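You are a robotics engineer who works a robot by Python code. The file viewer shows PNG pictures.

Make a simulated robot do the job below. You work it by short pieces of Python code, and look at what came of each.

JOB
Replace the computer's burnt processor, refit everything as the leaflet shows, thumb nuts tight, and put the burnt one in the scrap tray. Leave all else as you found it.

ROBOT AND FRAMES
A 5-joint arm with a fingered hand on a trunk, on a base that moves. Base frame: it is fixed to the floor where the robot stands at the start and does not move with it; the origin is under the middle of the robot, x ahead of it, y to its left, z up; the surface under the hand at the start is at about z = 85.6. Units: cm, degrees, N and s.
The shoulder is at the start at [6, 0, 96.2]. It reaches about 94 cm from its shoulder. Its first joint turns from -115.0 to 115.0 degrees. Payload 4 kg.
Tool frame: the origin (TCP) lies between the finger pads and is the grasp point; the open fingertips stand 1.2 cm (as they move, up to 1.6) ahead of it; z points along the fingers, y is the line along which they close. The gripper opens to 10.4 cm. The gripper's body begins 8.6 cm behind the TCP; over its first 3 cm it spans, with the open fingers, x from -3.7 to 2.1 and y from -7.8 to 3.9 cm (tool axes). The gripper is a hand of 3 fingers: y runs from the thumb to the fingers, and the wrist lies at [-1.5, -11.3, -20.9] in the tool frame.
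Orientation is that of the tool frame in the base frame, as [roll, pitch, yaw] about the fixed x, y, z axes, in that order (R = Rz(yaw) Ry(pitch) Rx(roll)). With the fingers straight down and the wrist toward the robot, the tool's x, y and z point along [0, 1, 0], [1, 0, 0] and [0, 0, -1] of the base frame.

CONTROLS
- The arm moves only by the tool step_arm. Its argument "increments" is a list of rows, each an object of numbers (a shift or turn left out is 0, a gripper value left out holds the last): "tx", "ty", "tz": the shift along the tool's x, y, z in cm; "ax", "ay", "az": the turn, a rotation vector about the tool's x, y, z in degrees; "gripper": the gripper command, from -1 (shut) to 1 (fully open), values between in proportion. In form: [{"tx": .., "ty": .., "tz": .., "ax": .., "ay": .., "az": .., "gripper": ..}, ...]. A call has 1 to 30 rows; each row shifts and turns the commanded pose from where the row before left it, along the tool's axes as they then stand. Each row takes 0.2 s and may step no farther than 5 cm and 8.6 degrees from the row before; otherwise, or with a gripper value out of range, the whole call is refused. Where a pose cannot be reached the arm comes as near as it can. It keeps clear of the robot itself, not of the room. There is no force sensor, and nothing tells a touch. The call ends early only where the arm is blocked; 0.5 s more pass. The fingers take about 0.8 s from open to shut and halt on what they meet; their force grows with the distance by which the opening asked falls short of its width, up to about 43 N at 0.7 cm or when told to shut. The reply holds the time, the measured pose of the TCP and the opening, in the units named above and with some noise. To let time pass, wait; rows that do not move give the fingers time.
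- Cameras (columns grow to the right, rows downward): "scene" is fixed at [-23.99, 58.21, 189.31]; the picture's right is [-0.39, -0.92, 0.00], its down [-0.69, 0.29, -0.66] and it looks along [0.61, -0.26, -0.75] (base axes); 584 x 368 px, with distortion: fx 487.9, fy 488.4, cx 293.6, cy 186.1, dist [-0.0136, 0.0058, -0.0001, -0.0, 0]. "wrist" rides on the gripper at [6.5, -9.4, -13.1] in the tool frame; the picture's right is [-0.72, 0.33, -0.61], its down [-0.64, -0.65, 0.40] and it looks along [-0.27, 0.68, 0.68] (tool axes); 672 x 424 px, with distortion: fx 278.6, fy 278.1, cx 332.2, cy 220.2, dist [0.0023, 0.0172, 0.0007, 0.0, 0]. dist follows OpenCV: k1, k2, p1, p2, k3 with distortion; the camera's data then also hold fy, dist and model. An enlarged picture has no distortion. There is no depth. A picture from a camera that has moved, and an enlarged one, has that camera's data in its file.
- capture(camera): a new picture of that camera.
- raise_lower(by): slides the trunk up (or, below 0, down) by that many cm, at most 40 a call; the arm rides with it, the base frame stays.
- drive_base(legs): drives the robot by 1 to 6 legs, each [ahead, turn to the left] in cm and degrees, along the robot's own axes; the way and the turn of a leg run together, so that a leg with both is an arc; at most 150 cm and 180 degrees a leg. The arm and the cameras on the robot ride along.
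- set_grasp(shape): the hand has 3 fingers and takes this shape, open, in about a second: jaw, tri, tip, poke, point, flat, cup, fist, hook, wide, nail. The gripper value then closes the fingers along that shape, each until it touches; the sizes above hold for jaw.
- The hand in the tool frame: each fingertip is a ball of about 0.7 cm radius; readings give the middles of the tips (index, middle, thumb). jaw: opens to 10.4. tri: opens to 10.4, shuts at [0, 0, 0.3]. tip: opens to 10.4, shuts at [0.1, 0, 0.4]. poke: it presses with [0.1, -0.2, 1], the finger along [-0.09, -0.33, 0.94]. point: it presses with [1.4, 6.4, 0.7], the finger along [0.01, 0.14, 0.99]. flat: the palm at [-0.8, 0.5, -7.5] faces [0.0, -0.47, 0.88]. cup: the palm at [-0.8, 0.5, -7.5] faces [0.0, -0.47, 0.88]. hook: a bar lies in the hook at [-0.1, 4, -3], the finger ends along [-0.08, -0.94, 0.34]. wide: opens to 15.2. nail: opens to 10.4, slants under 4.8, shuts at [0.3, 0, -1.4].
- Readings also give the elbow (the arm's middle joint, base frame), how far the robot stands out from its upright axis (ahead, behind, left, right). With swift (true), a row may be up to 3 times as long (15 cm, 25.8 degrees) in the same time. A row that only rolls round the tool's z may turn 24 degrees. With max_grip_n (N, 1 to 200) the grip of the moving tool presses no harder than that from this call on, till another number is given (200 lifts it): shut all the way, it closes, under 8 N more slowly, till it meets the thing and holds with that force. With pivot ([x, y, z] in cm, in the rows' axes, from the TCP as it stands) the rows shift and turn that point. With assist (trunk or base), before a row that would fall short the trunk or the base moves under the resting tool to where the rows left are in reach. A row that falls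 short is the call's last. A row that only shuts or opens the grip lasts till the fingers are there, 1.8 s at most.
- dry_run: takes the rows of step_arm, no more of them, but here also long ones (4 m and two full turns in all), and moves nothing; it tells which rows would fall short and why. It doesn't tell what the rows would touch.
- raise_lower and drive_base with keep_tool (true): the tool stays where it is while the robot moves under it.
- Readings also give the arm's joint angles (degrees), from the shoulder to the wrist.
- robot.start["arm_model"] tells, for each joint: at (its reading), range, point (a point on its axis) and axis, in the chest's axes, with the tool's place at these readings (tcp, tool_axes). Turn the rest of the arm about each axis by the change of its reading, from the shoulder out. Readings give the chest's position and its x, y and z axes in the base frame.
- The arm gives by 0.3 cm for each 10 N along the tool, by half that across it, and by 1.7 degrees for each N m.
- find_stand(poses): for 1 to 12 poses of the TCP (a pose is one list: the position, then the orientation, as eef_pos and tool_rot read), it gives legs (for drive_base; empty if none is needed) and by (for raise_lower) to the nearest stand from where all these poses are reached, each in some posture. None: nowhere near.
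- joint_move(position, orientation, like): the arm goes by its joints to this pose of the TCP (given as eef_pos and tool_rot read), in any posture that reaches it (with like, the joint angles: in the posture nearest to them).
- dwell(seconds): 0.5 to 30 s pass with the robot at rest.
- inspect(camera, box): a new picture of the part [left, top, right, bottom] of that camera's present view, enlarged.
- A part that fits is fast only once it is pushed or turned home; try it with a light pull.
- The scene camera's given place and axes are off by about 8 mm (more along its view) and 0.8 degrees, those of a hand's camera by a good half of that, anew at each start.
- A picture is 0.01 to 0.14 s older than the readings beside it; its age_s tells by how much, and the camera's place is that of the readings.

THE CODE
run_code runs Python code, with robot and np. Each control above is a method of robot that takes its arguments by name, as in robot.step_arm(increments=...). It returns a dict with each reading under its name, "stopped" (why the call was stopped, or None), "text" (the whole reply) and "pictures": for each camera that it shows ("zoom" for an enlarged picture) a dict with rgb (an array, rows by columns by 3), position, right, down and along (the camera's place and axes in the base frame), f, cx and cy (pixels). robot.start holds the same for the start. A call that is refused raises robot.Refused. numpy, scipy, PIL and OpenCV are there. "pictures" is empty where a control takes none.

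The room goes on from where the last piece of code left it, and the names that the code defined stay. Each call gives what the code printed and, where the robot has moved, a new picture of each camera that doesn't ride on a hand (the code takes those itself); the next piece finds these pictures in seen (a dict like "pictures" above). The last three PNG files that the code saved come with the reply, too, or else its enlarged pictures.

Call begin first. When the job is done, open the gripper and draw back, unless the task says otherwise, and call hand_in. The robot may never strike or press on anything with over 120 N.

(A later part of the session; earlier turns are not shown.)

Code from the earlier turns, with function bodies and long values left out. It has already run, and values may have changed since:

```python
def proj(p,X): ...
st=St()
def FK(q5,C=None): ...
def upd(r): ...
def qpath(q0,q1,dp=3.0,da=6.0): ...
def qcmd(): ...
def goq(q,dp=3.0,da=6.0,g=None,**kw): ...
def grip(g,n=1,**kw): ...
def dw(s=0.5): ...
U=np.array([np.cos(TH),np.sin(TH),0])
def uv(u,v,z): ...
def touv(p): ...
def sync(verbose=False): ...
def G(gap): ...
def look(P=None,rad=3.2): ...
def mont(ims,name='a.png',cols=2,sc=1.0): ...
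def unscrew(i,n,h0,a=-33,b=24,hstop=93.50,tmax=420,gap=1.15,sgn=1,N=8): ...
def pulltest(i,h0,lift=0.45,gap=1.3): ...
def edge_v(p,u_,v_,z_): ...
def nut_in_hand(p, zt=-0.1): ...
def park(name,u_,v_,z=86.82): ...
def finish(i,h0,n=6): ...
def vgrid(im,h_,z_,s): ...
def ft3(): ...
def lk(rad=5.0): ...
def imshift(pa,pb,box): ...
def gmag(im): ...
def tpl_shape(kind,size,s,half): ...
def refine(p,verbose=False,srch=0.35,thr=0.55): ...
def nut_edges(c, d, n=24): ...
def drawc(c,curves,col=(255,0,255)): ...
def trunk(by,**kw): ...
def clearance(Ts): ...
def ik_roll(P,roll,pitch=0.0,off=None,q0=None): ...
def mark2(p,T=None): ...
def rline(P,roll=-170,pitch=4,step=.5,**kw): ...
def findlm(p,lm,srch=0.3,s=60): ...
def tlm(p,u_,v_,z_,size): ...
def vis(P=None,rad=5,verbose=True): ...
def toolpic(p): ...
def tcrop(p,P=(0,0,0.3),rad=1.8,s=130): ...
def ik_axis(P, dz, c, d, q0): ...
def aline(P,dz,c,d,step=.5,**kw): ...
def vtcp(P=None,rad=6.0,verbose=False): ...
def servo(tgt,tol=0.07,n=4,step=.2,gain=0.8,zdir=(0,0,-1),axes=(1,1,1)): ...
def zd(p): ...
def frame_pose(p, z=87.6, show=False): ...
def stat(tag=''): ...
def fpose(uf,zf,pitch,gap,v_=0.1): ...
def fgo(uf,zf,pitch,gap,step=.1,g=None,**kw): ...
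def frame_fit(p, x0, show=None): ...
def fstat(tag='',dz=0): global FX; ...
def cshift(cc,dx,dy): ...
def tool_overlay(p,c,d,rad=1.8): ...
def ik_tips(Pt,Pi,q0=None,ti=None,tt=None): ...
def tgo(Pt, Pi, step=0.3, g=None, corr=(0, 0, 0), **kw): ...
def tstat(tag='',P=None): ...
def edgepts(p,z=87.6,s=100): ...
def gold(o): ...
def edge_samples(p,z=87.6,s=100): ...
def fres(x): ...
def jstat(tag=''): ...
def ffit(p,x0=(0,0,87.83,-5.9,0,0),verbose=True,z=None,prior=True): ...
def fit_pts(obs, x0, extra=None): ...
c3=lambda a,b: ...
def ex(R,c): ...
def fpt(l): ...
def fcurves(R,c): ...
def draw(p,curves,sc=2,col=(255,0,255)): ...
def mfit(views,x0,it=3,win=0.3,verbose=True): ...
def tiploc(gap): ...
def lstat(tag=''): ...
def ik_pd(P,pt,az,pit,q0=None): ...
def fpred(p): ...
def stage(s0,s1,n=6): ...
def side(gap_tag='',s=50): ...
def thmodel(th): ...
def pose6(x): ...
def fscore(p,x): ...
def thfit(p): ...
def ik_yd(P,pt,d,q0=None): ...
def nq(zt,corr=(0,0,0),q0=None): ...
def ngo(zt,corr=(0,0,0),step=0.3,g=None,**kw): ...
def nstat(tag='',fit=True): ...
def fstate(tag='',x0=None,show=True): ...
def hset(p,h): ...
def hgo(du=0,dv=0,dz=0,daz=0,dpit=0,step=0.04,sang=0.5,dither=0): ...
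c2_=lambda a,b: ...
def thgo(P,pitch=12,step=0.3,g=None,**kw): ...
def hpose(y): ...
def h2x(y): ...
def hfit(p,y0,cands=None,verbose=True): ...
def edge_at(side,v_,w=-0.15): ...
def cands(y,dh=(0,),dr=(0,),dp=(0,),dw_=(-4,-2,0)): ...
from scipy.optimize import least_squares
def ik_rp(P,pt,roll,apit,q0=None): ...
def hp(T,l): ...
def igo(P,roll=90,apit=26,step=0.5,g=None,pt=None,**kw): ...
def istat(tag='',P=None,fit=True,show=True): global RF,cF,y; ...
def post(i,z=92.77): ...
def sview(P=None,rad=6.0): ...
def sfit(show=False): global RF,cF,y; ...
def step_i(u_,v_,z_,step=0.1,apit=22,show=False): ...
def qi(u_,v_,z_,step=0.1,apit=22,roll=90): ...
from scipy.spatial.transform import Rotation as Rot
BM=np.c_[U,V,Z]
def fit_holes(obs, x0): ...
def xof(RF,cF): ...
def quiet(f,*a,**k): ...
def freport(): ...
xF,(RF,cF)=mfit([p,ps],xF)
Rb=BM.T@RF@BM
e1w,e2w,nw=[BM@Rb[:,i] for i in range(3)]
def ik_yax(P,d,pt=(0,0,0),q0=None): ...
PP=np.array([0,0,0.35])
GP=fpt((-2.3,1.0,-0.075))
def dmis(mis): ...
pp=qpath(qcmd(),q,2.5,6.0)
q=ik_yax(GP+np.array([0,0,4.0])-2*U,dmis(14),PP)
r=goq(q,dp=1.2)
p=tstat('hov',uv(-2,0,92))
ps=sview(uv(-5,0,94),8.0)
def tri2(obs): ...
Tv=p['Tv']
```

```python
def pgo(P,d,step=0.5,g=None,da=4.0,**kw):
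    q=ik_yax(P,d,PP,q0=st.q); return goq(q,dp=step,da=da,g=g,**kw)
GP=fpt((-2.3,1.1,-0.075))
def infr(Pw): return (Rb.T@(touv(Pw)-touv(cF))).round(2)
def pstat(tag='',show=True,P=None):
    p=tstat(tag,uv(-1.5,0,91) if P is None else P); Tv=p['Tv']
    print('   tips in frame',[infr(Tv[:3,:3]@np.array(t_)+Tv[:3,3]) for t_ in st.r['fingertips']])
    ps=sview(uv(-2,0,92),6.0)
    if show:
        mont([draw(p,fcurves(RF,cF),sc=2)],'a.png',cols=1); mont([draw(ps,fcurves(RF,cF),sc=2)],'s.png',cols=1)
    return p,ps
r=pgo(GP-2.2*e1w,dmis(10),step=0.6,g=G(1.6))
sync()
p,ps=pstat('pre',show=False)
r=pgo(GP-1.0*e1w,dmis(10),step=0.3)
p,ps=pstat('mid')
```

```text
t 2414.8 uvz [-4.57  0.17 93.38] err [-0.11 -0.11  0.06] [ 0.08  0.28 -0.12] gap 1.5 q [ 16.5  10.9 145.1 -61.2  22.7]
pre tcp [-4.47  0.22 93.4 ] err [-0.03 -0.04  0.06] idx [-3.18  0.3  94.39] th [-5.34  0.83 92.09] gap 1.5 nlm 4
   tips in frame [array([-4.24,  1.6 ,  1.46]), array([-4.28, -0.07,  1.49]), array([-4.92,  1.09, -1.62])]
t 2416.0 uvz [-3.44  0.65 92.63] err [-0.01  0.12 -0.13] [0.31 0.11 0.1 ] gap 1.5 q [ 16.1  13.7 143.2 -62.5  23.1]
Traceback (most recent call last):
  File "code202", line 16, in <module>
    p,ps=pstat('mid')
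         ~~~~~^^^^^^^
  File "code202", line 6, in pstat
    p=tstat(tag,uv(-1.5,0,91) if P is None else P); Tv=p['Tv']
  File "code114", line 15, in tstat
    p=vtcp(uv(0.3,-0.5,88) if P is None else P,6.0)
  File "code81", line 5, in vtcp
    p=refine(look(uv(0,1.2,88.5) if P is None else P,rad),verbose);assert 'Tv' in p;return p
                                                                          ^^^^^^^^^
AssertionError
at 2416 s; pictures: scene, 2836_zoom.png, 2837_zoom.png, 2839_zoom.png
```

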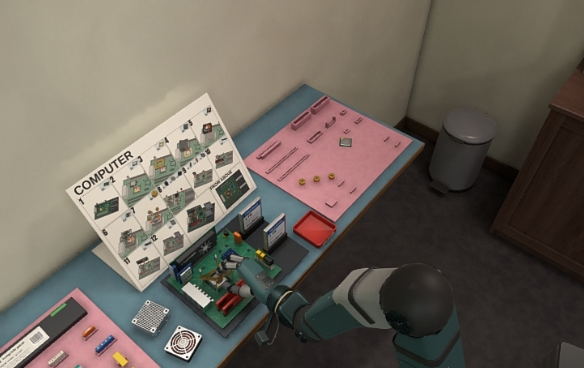

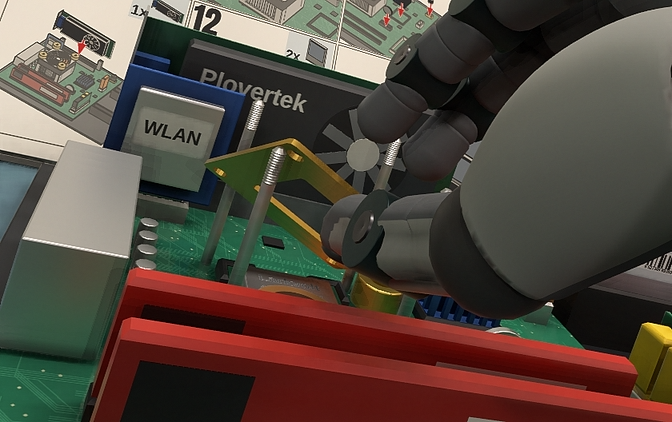

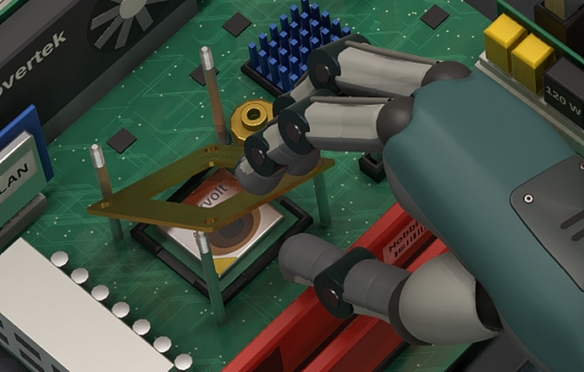

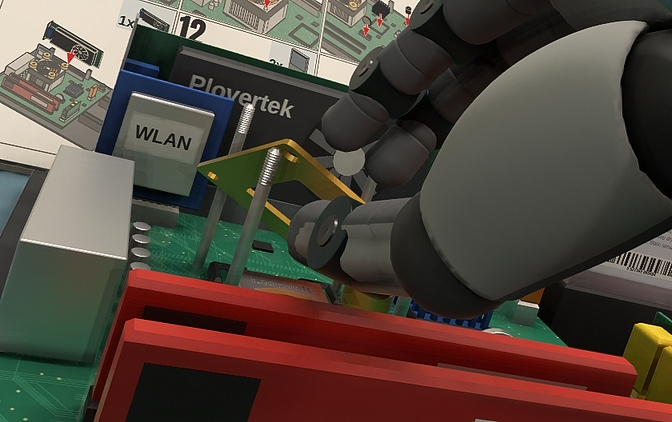

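```python
def pstat(tag='',show=True,P=None):
    try:
        p=quiet(tstat,tag,uv(-1.5,0,91) if P is None else P); Tv=p['Tv']; src='vis'
    except AssertionError:
        p=look(uv(-1.5,0,91) if P is None else P,6.0); Tv=p['T']; src='enc'
    print(tag,src,'tcp',touv(Tv[:3,3]).round(2),'gap',st.r['finger_gap'],'tips in frame',[infr(Tv[:3,:3]@np.array(t_)+Tv[:3,3]).tolist() for t_ in st.r['fingertips']])
    ps=sview(uv(-2,0,92) if P is None else P,6.0)
    if show:
        mont([draw(p,fcurves(RF,cF),sc=2)],'a.png',cols=1); mont([draw(ps,fcurves(RF,cF),sc=2)],'s.png',cols=1)
    return p,ps
r=pgo(GP+0.08*e1w+0.1*nw,dmis(10),step=0.2)
p,ps=pstat('in')
```

```text
t 2417.6 uvz [-2.51  0.62 92.44] err [-0.06 -0.09  0.1 ] [ 0.03  0.2  -0.29] gap 1.5 q [ 16.1  15.4 141.5 -62.5  23. ]
in enc tcp [-2.51  0.62 92.44] gap 1.5 tips in frame [[-2.03, 1.58, 1.58], [-2.06, -0.09, 1.59], [-2.7, 1.08, -1.52]]
at 2418 s; pictures: scene, a.png, s.png
```

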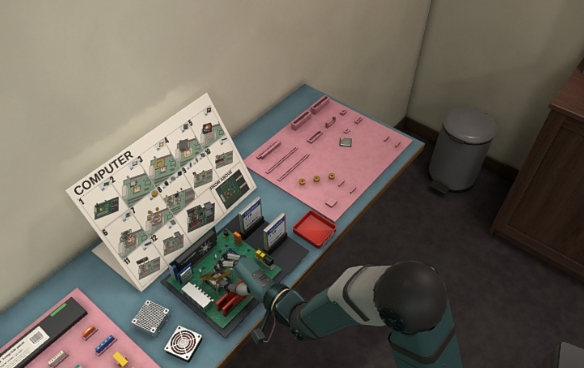

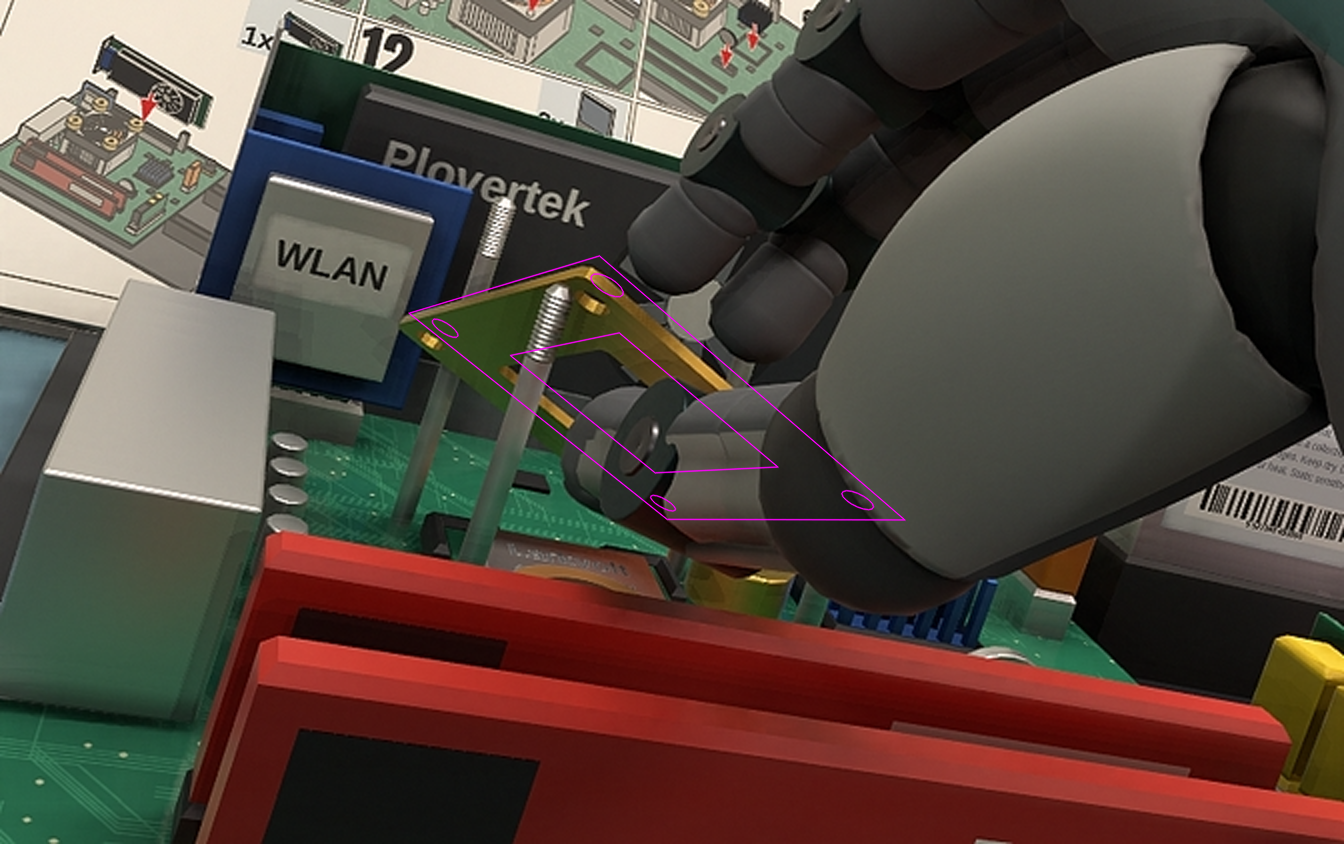

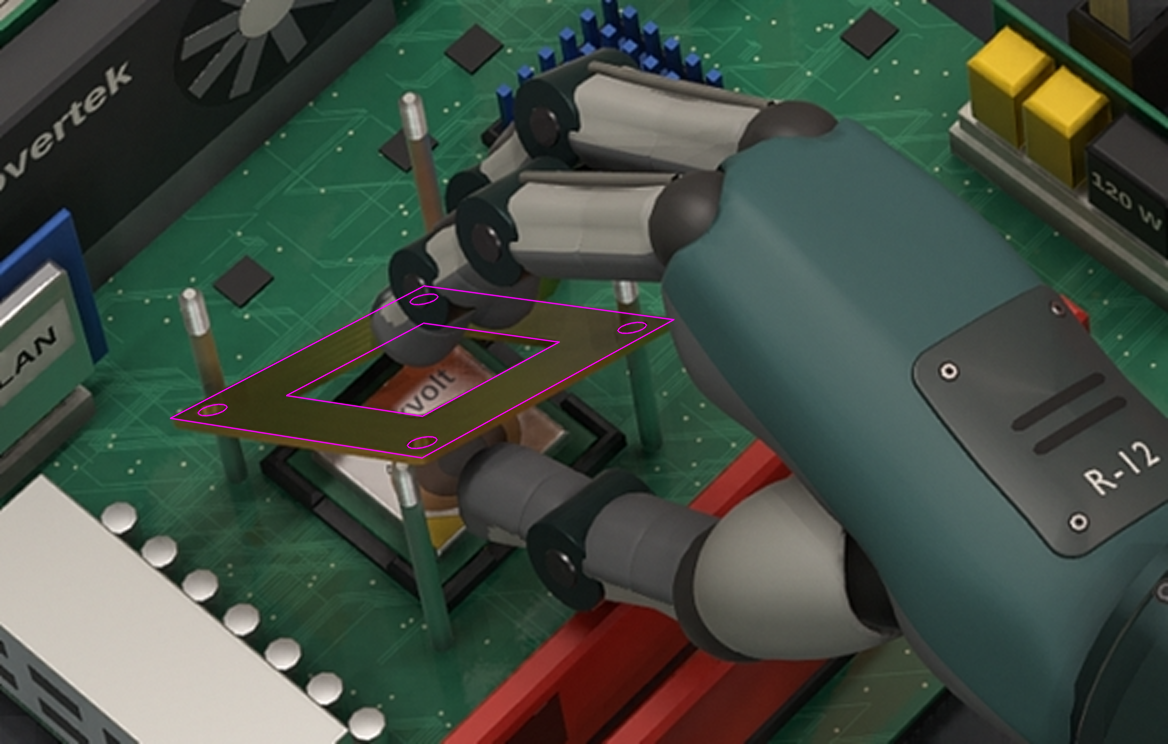

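```python
r=pgo(GP+0.1*e1w+0.0*nw,dmis(9),step=0.1,g=G(0.75),max_grip_n=6)
dw(0.6)
r=pgo(GP+0.08*e1w-0.12*nw,dmis(6),step=0.1,da=1.0)
p,ps=pstat('in2')
```

```text
t 2418.4 uvz [-2.54  0.72 92.29] err [-0.05 -0.03  0.04] [-0.11  0.1  -0.1 ] gap 1.07 q [ 16.   16.4 141.8 -64.8  23.4]
t 2420.0 uvz [-2.74  0.91 92.3 ] err [-0.17  0.12  0.16] [0.28 0.25 0.06] gap 1.06 q [ 16.   18.7 142.3 -70.9  24.7]
in2 enc tcp [-2.74  0.91 92.3 ] gap 1.06 tips in frame [[-2.27, 1.88, 0.96], [-2.24, 0.21, 0.93], [-2.71, 1.32, -1.31]]
at 2420 s; pictures: scene, a.png, s.png
```

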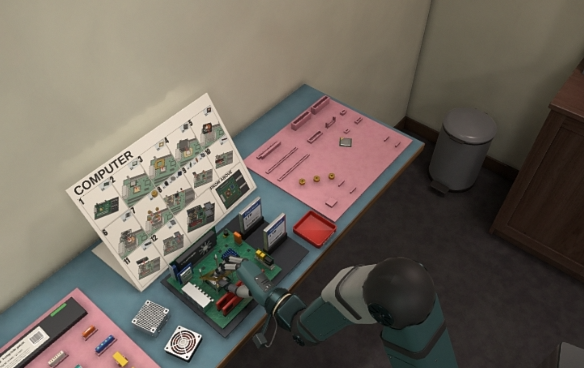

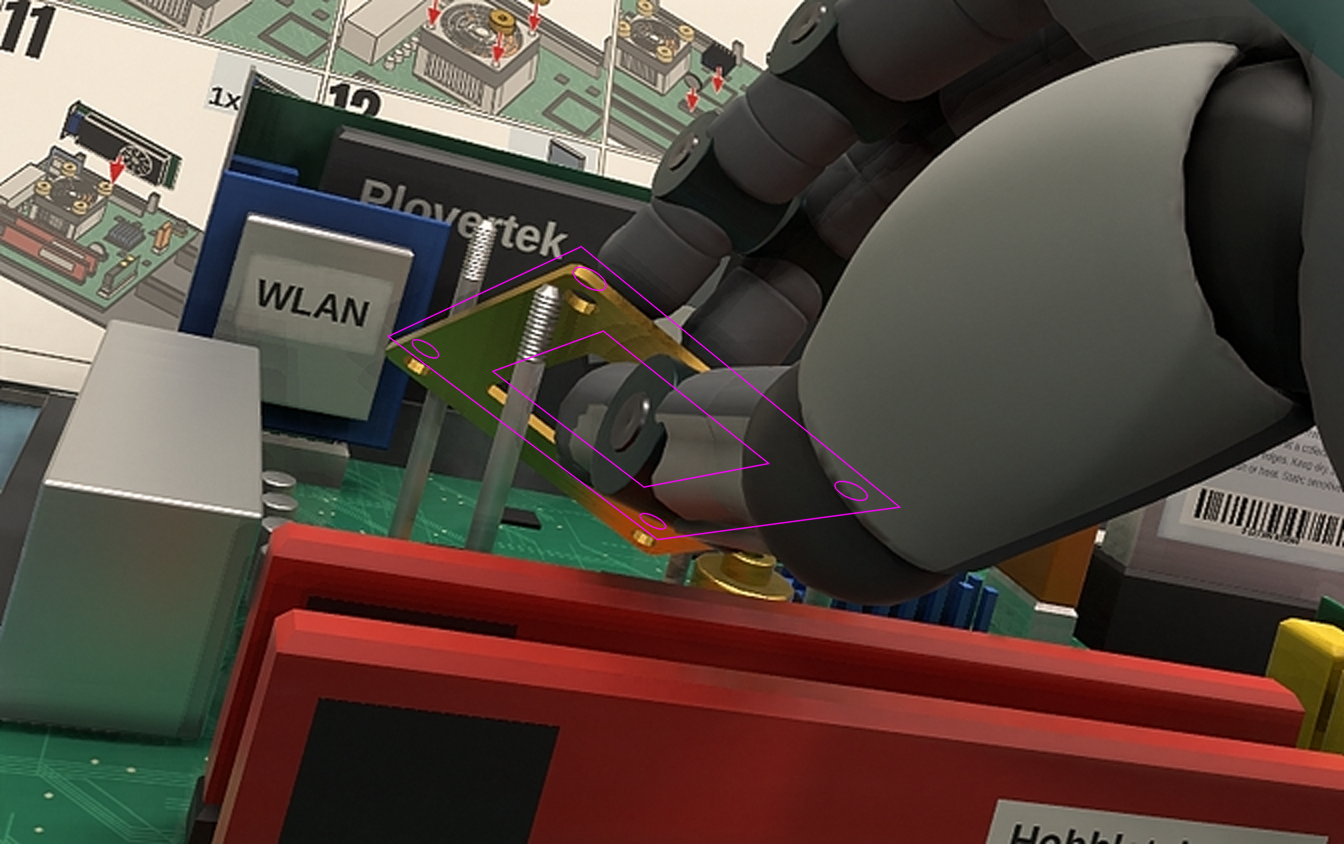

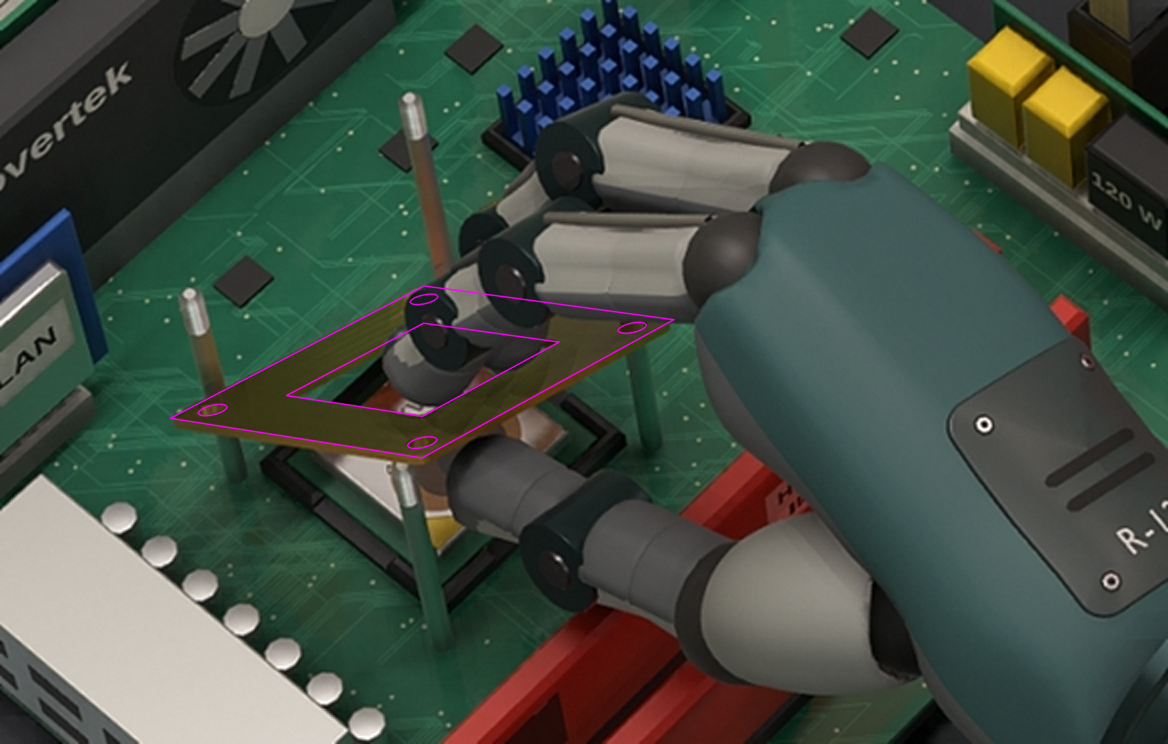

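```python
sync()
r=pgo(GP+0.35*e1w-0.12*nw-0.1*e2w,dmis(5),step=0.1,da=1.0)
p,ps=pstat('in3',show=False)
r=grip(-1,1,max_grip_n=12); dw(0.5)
print(ft3())
p,ps=pstat('shut')
```

```text
t 2421.1 uvz [-2.48  0.86 91.94] err [-0.13  0.1  -0.03] [0.19 0.23 0.02] gap 1.06 q [ 16.   20.3 142.  -73.2  25. ]
in3 enc tcp [-2.48  0.86 91.94] gap 1.06 tips in frame [[-1.91, 1.69, 0.84], [-1.87, 0.02, 0.81], [-2.31, 1.12, -1.44]]
t 2422.2 uvz [-2.5   0.84 91.98] err [-0.15  0.09  0.01] [ 0.18  0.14 -0.03] gap 0.0 q [ 16.   20.2 142.  -73.2  25. ]
gap 0.00 [ 0.72  0.55  0.42 -1.13  0.64  0.25  0.05 -0.66  0.17]
shut enc tcp [-2.42  0.7  91.94] gap 0.0 tips in frame [[-1.9, 1.66, 0.3], [-2.05, -0.19, 0.4], [-2.25, 0.99, -0.88]]
at 2423 s; pictures: scene, a.png, s.png
```

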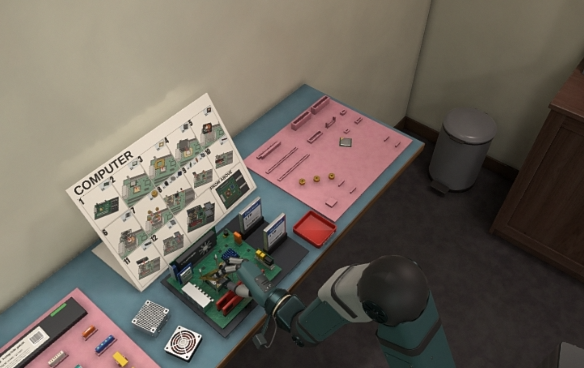

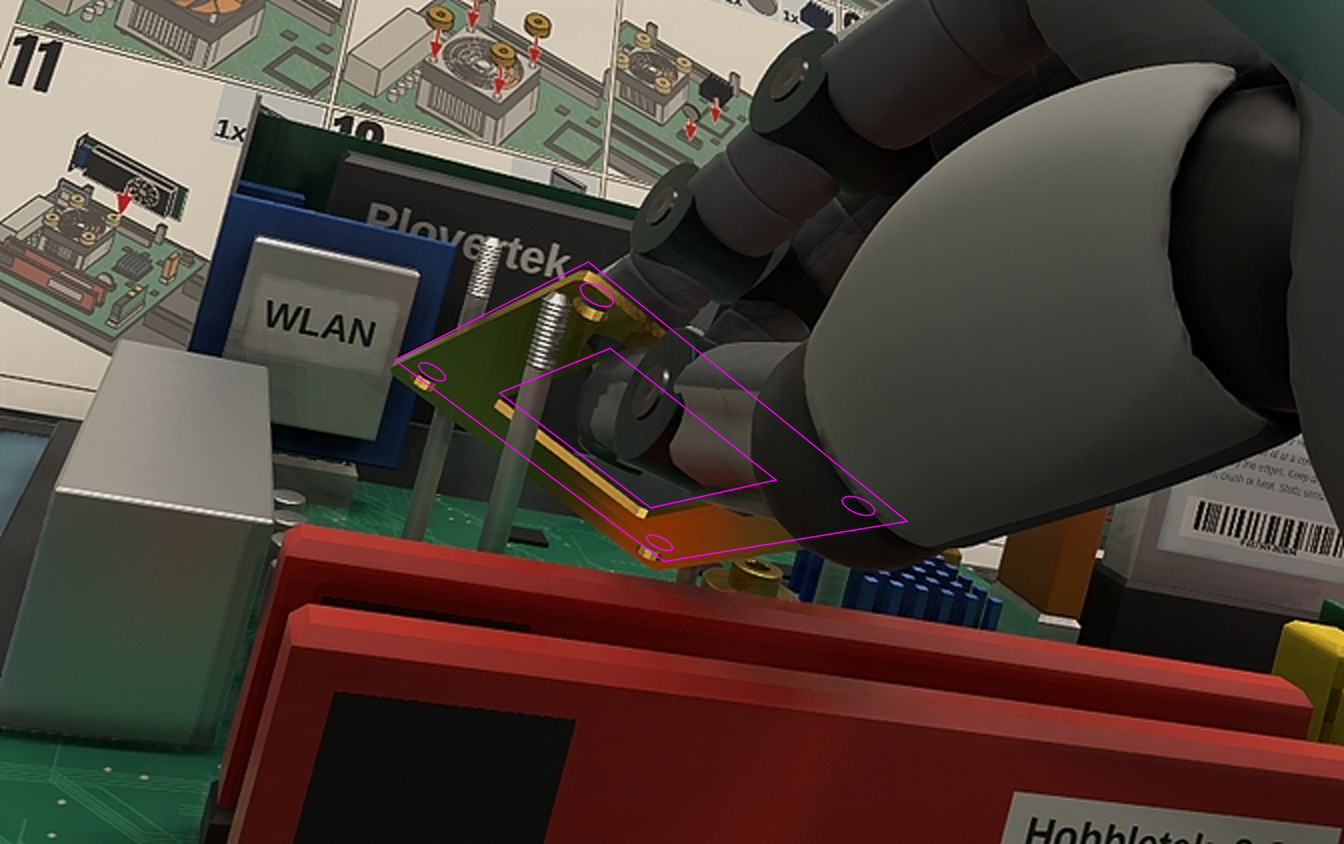

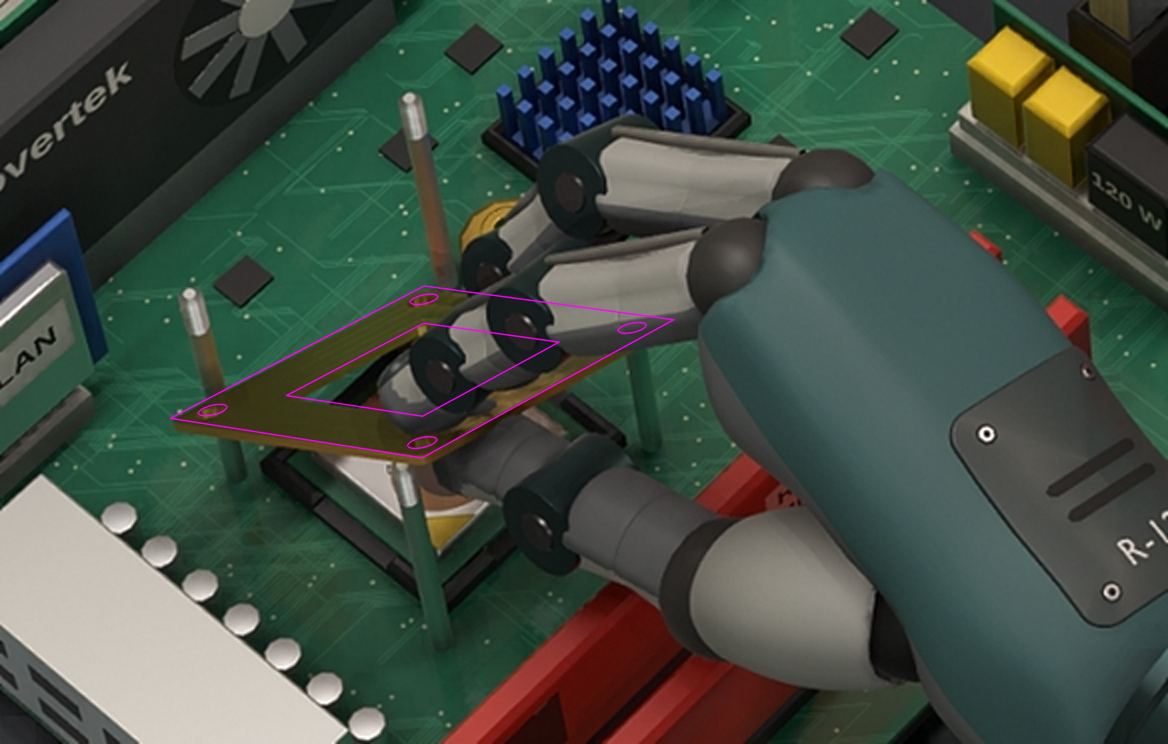

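```python
sync()
Tc0=FK(qcmd())
R0b=Rb.copy(); H0=touv(fpt((-2.5,-2.5,-0.075)))
GPv=touv(Tc0[:3,:3]@PP+Tc0[:3,3])-H0; D0=BM.T@Tc0[:3,1]
def fmove(dz,droll,dpit,du=0,dv=0,step=0.08,**kw):
    Rr=Rot.from_rotvec([np.radians(droll),0,0]).as_matrix()
    Rp=Rot.from_rotvec(np.radians(dpit)*R0b[:,1]).as_matrix()
    P=uv(*(H0+np.array([du,dv,dz])+Rr@GPv)); d=BM@Rr@Rp@D0
    r=pgo(P,d,step=step,da=0.8,**kw)
    return xof(BM@Rr@R0b@BM.T, uv(*(H0+np.array([du,dv,dz])+Rr@R0b@np.array([2.5,2.5,0.075]))))
def fcheck(x0,show=True):
    global xF,RF,cF,Rb
    p,ps=pstat('',show=False)
    xF,(RF,cF)=mfit([ps],x0); Rb=BM.T@RF@BM
    print('   exp',np.round(x0,2),'hole',touv(fpt((-2.5,-2.5,-0.075))).round(2), ft3())
    if show:
        mont([draw(p,fcurves(RF,cF),sc=2)],'a.png',cols=1); mont([draw(ps,fcurves(RF,cF),sc=2)],'s.png',cols=1)
    return p,ps
x0=fmove(0.7,-4,-5)
p,ps=fcheck(x0)
```

```text
t 2424.6 uvz [-2.4   0.87 92.57] err [-0.07  0.03  0.05] [ 0.1  -0.13 -0.06] gap 0.0 q [ 15.8  23.7 141.8 -82.1  22.5]
 enc tcp [-2.4   0.87 92.57] gap 0.0 tips in frame [[-2.23, 2.0, 0.75], [-2.33, 0.27, 0.94], [-2.29, 1.46, -0.32]]
fit [-24.35  16.87 138.75  -0.45  59.6  -19.3    0.  ] n [0] res 0.000
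   exp [-0.29  0.25 91.12 20.35 30.34  5.05] hole [-26.24  15.2  141.23] gap 0.00 [ 0.61  0.55  0.37 -1.13  0.64  0.25  0.13 -0.55  0.31]
at 2425 s; pictures: scene, a.png, s.png
```

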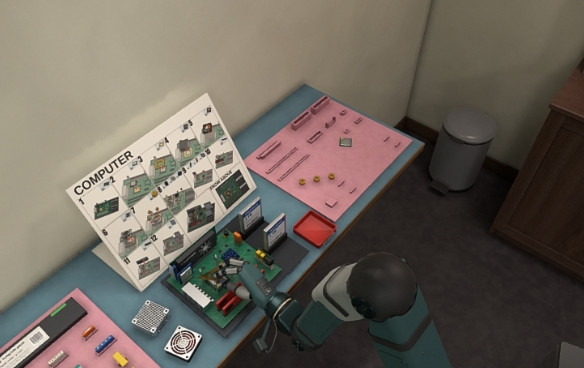

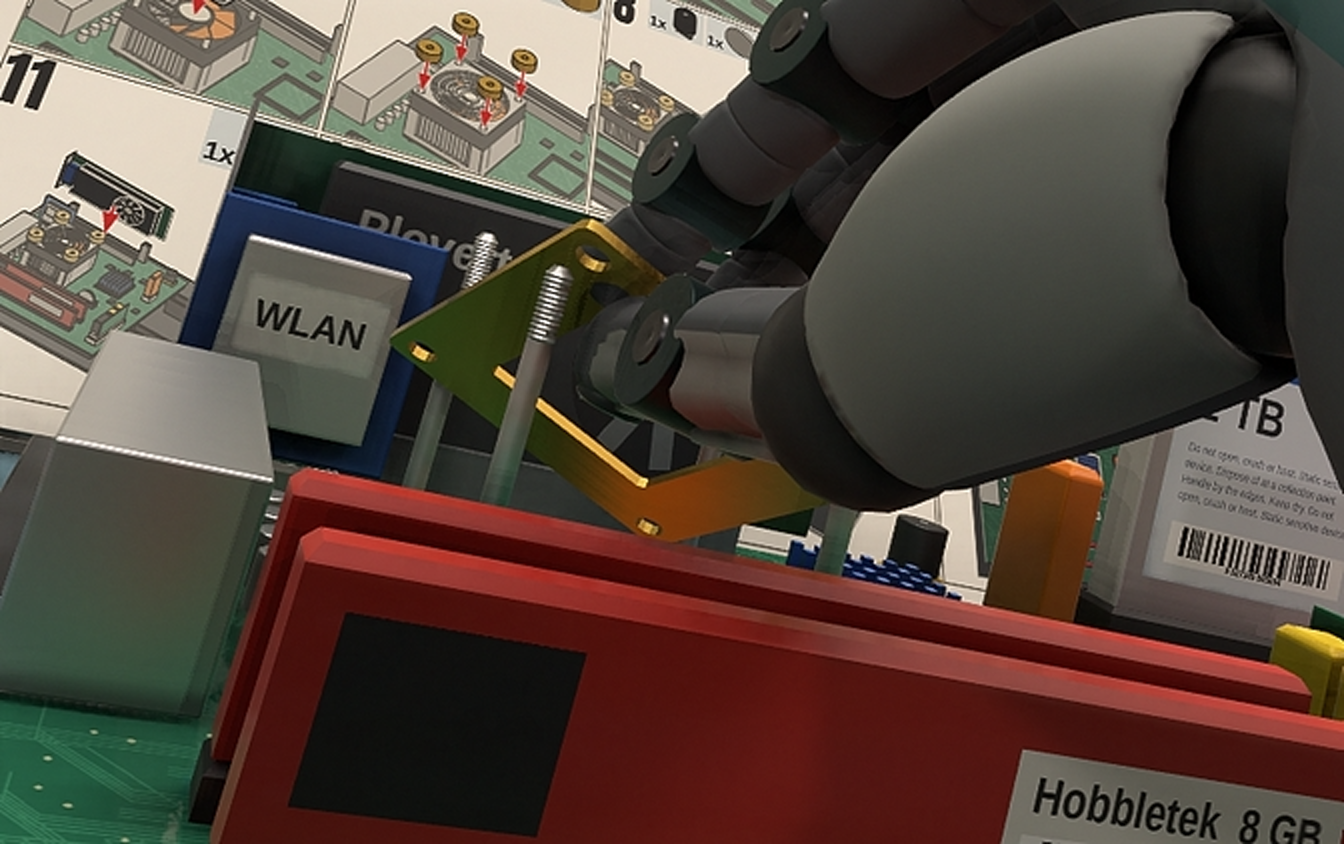

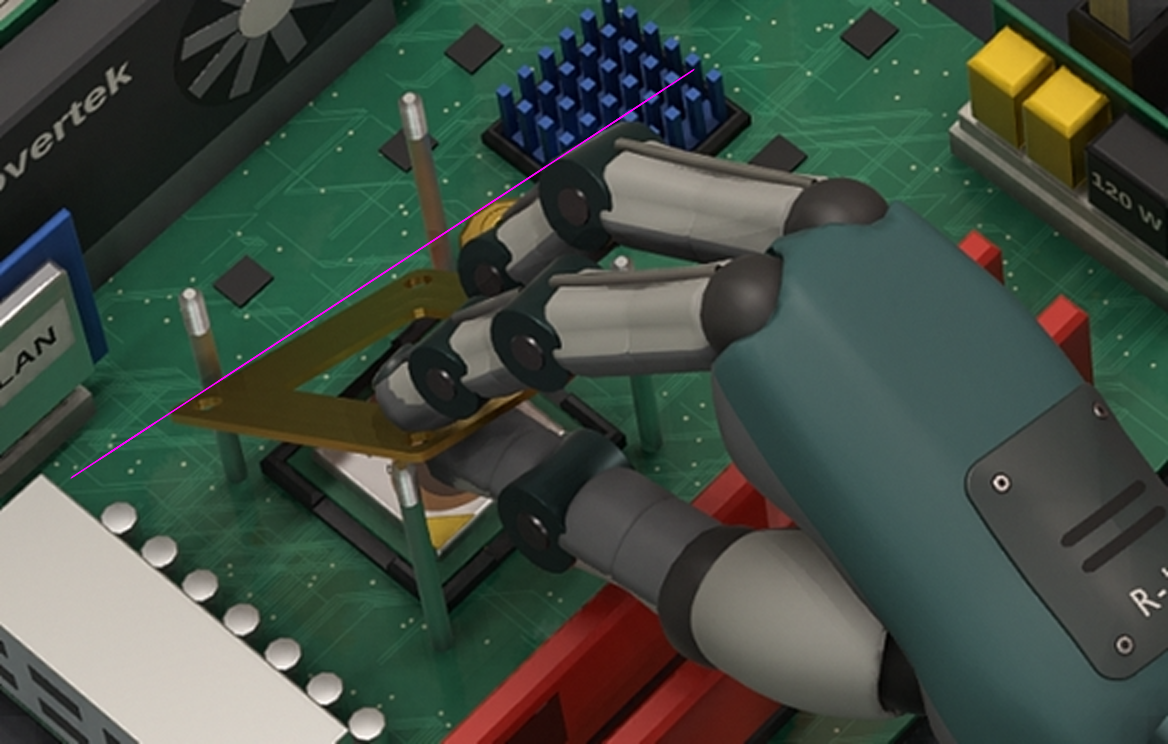

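```python
def fixcam(p,pts):
    p=dict(p)
    def res(x):
        q_=dict(p); q_['position']=p['position']+x[0]*p['right']+x[1]*p['down']
        return np.concatenate([np.ravel(proj(q_,X))[:2]-np.array(px)/2 for X,px in pts])
    s=least_squares(res,[0,0]); p['position']=p['position']+s.x[0]*p['right']+s.x[1]*p['down']; print('cam shift',s.x.round(2),np.abs(s.fun).max().round(1)); return p
def manfit(obs,x0):
    global xF,RF,cF,Rb
    R_,c_=fit_holes([(p_,(a,b,-0.075),np.array(px)/2) for p_,(a,b),px in obs],x0)
    RF=R_@BM.T; cF=c_; Rb=BM.T@R_; xF=xof(RF,cF); freport()
pc=fixcam(p,[(post(0),(557,267)),(post(1),(485,235))])
manfit([(pc,(-2.5,2.5),(591,260)),(pc,(2.5,2.5),(421,352)),(pc,(2.5,-2.5),(648,527)),(ps,(2.5,2.5),(207,403)),(ps,(2.5,-2.5),(416,281)),(ps,(-2.5,2.5),(417,438))],x0)
print([infr(p['T'][:3,:3]@np.array(t_)+p['T'][:3,3]+pc['position']-p['position']).tolist() for t_ in st.r['fingertips']])
```

```text
cam shift [-0.  0.] 0.4
[-0.18  0.24 90.93 22.21 29.4   6.64] 0.43
(-2.5, -2.5, -0.075) [-2.35 -2.55 91.03]
(-3, -3, -0.15) [-2.82 -3.09 91.01]
(-3, 3, -0.15) [-2.89  2.44 93.34]
(3, 3, -0.15) [ 2.31  3.66 90.61]
(3, -3, -0.15) [ 2.38 -1.86 88.27]
normal [ 0.5  -0.33  0.8 ] e1 [ 0.87  0.2  -0.46] e2 [-0.01  0.92  0.39]
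post dir angles [-29.7  25.9]
tip 0 [-2.39  2.83 -0.44]
tip 1 [1.94 2.77 2.06]
tip 2 [ 0.92 -1.84  3.72]
tip 3 [-3.41 -1.78  1.22]
[[-2.17, 1.87, 0.53], [-2.27, 0.13, 0.66], [-2.24, 1.37, -0.56]]
at 2425 s; pictures: none, as the robot has not moved
```

```python
x0=fmove(1.7,-8,-7)
print(x0.round(2)); print(ft3())
p,ps=pstat('',show=False)
mont([p['rgb']],'a.png',cols=1,sc=2); mont([ps['rgb']],'s.png',cols=1,sc=2)
```

```text
t 2426.8 uvz [-2.31  0.88 93.19] err [ 0.02 -0.03 -0.08] [ 0.35 -0.02 -0.29] gap 0.0 q [ 15.7  23.9 141.6 -84.3  18.8]
[-0.29  0.22 91.93 16.44 30.44  3.98]
gap 0.00 [ 0.48  0.58  0.48 -1.14  0.46  0.39  0.13 -0.55  0.31]
 enc tcp [-2.31  0.88 93.19] gap 0.0 tips in frame [[-2.27, 2.02, 1.09], [-2.39, 0.39, 1.09], [-2.42, 1.58, -0.02]]
at 2427 s; pictures: scene, a.png, s.png
```

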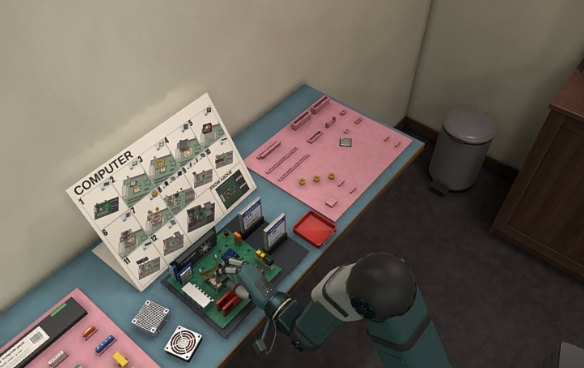

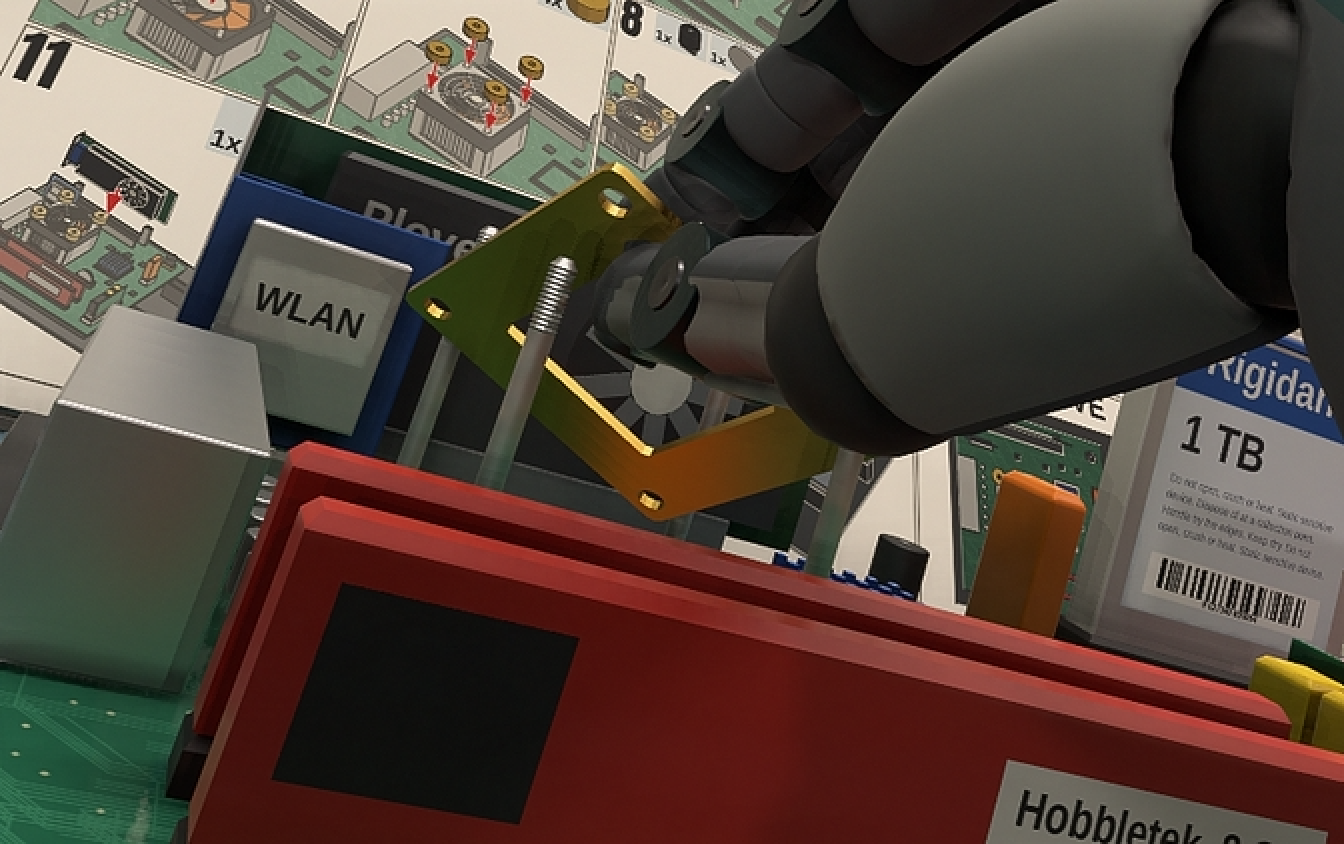

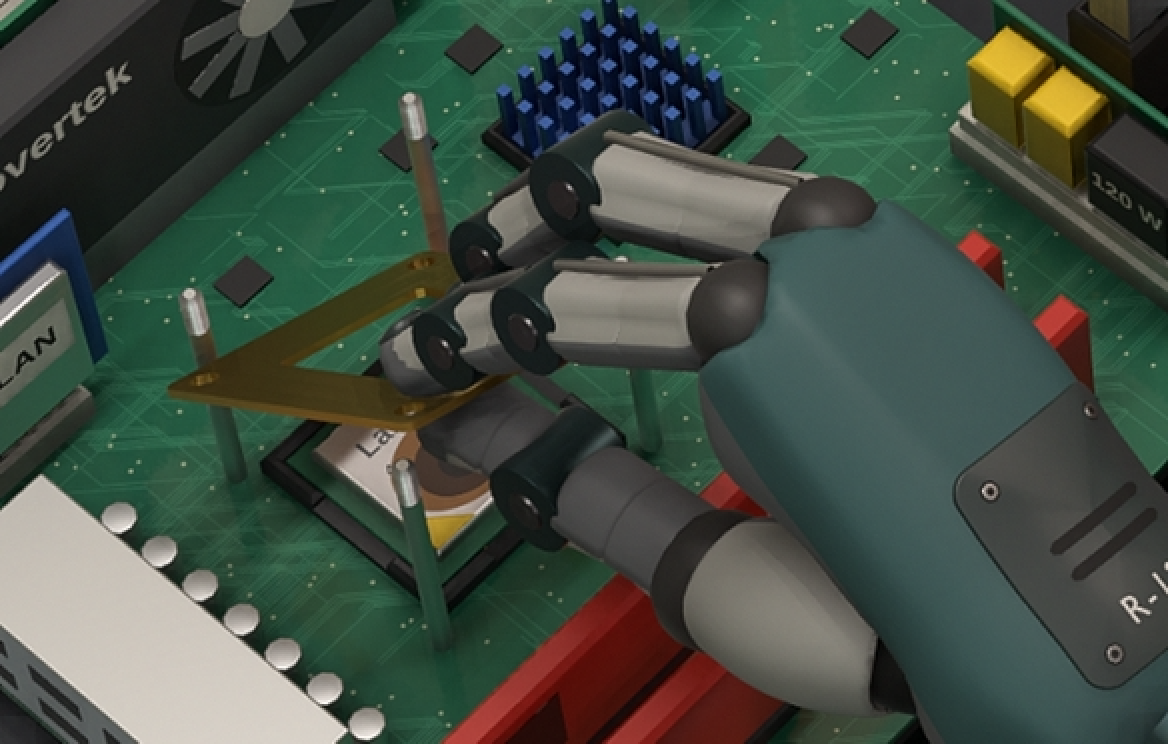

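```python
pc=fixcam(p,[(post(0),(563,259)),(post(1),(489,228))])
manfit([(pc,(-2.5,2.5),(614,202)),(pc,(2.5,2.5),(436,308)),(pc,(2.5,-2.5),(651,499)),(ps,(2.5,2.5),(203,380)),(ps,(2.5,-2.5),(420,264)),(ps,(-2.5,2.5),(408,408))],x0)
print([infr(p['T'][:3,:3]@np.array(t_)+p['T'][:3,3]+pc['position']-p['position']).tolist() for t_ in st.r['fingertips']])
```

```text
cam shift [ 0.14 -0.14] 0.4
[-0.15  0.18 91.57 22.83 31.61  5.54] 0.57
(-2.5, -2.5, -0.075) [-2.36 -2.58 91.75]
(-3, -3, -0.15) [-2.83 -3.11 91.74]
(-3, 3, -0.15) [-2.73  2.4  94.11]
(3, 3, -0.15) [ 2.36  3.57 91.16]
(3, -3, -0.15) [ 2.27 -1.94 88.8 ]
normal [ 0.53 -0.34  0.78] e1 [ 0.85  0.2  -0.49] e2 [0.02 0.92 0.39]
post dir angles [-32.3  26.8]
tip 0 [-2.13  2.57 -1.1 ]
tip 1 [2.12 2.65 1.54]
tip 2 [ 1.14 -1.95  3.25]
tip 3 [-3.11 -2.03  0.61]
[[-2.2, 1.78, 0.57], [-2.27, 0.16, 0.6], [-2.3, 1.32, -0.53]]
at 2427 s; pictures: none, as the robot has not moved
```

```python
x0=fmove(2.6,-9,-9,max_grip_n=15)
print(ft3())
x0=fmove(3.4,-10,-9,du=-0.1)
print(x0.round(2)); print(ft3())
p,ps=pstat('',show=False)
mont([p['rgb']],'a.png',cols=1,sc=2); mont([ps['rgb']],'s.png',cols=1,sc=2)
```

```text
t 2429.2 uvz [-2.38  0.84 93.9 ] err [-0.05 -0.09 -0.2 ] [ 0.3   0.1  -0.11] gap 0.0 q [ 15.6  23.9 141.4 -86.   18. ]
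gap 0.00 [ 0.53  0.54  0.4  -1.16  0.58  0.41  0.14 -0.62  0.15]
t 2431.5 uvz [-2.53  0.84 94.76] err [-0.1  -0.1  -0.08] [ 0.06  0.19 -0.12] gap 0.0 q [ 15.5  22.  142.  -84.5  16.6]
[-0.39  0.21 93.53 14.49 30.48  3.45]
gap 0.00 [ 0.53  0.54  0.4  -1.05  0.69  0.47  0.07 -0.56  0.24]
 enc tcp [-2.53  0.84 94.76] gap 0.0 tips in frame [[-3.1, 2.42, 1.5], [-3.06, 0.87, 1.86], [-3.17, 1.82, 0.46]]
at 2431 s; pictures: scene, a.png, s.png
```

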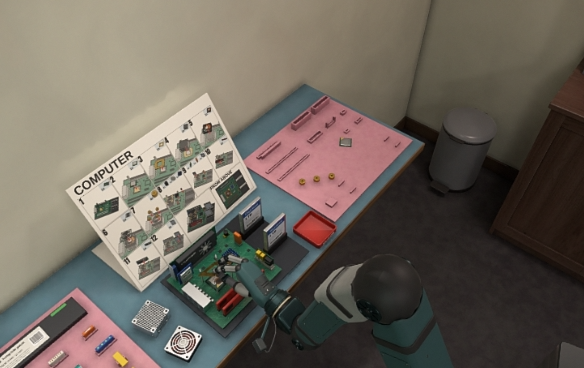

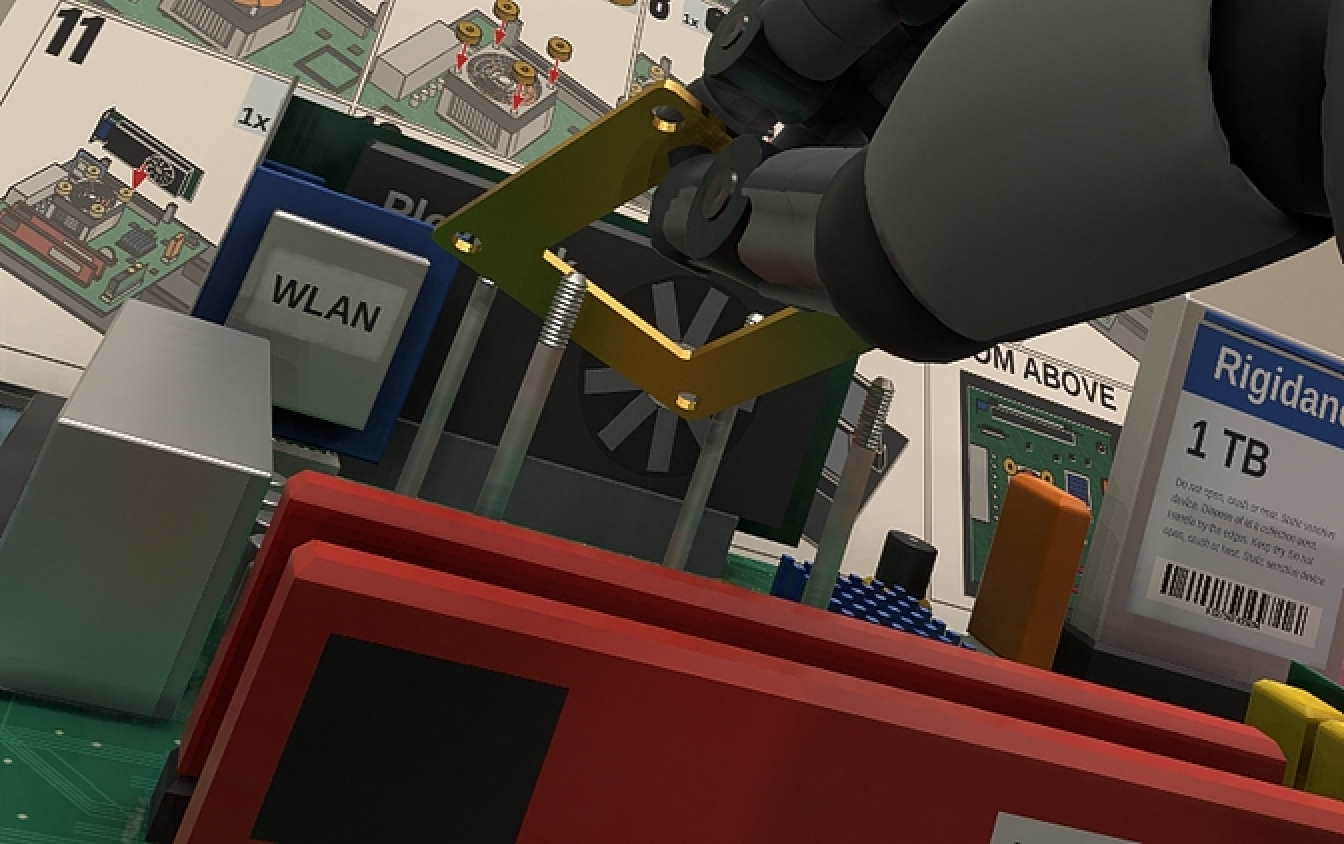

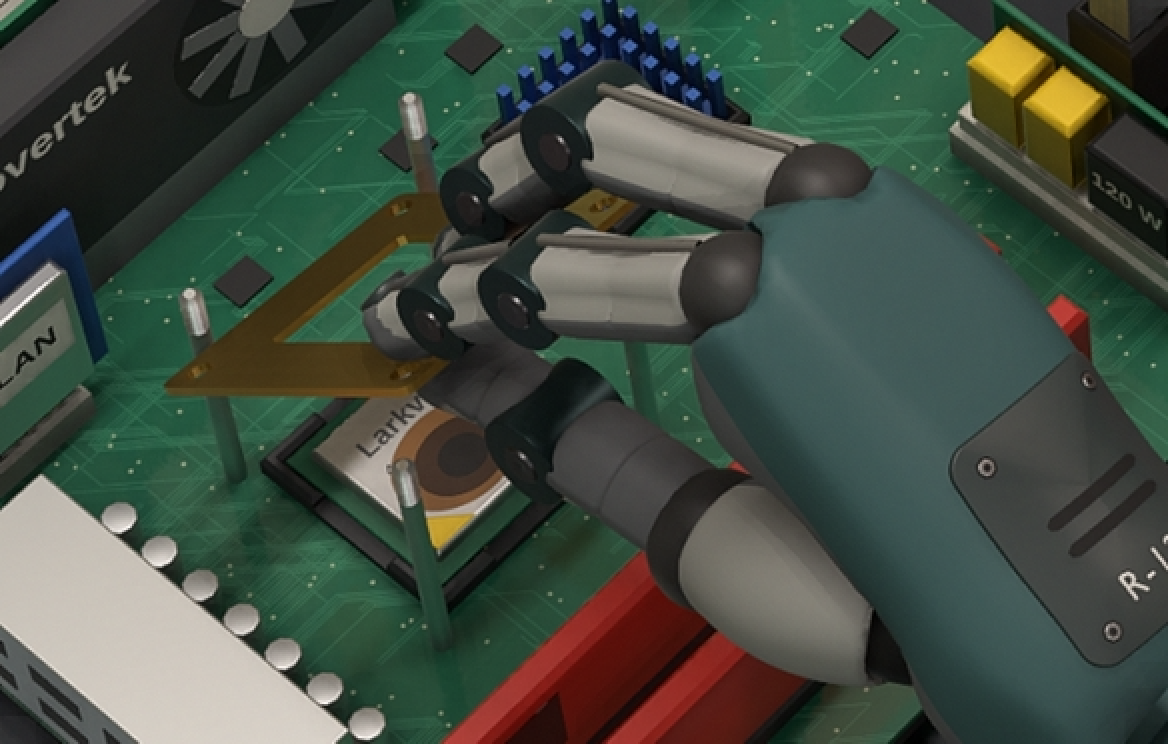

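```python
x0=fmove(6.0,-12,-9,du=-0.35,step=0.3)
x0=fmove(9.5,-20,-9,du=-0.35,step=0.6)
print(x0.round(2)); print(ft3())
Pc=st.T[:3,3]+2*st.T[:3,2]
p=look(Pc,4.5); ps=sview(Pc,5.0)
mont([p['rgb']],'a.png',cols=1,sc=2); mont([ps['rgb']],'s.png',cols=1,sc=2)
```

```text
t 2433.6 uvz [-2.64  0.99 97.24] err [ 0.05  0.03 -0.08] [ 0.3  -0.06 -0.09] gap 0.0 q [ 15.3  16.7 142.5 -80.   14.8]
t 2436.3 uvz [ -2.58   1.06 100.24] err [ 0.11  0.03 -0.09] [ 0.08  0.25 -0.07] gap 0.0 q [ 14.7  10.3 142.3 -72.9   5.8]
[-0.64  0.07 99.17  4.73 30.59  0.77]
gap 0.00 [ 0.25  0.52  0.36 -1.1   0.57  0.38 -0.08 -0.59  0.18]
at 2436 s; pictures: scene, a.png, s.png
```

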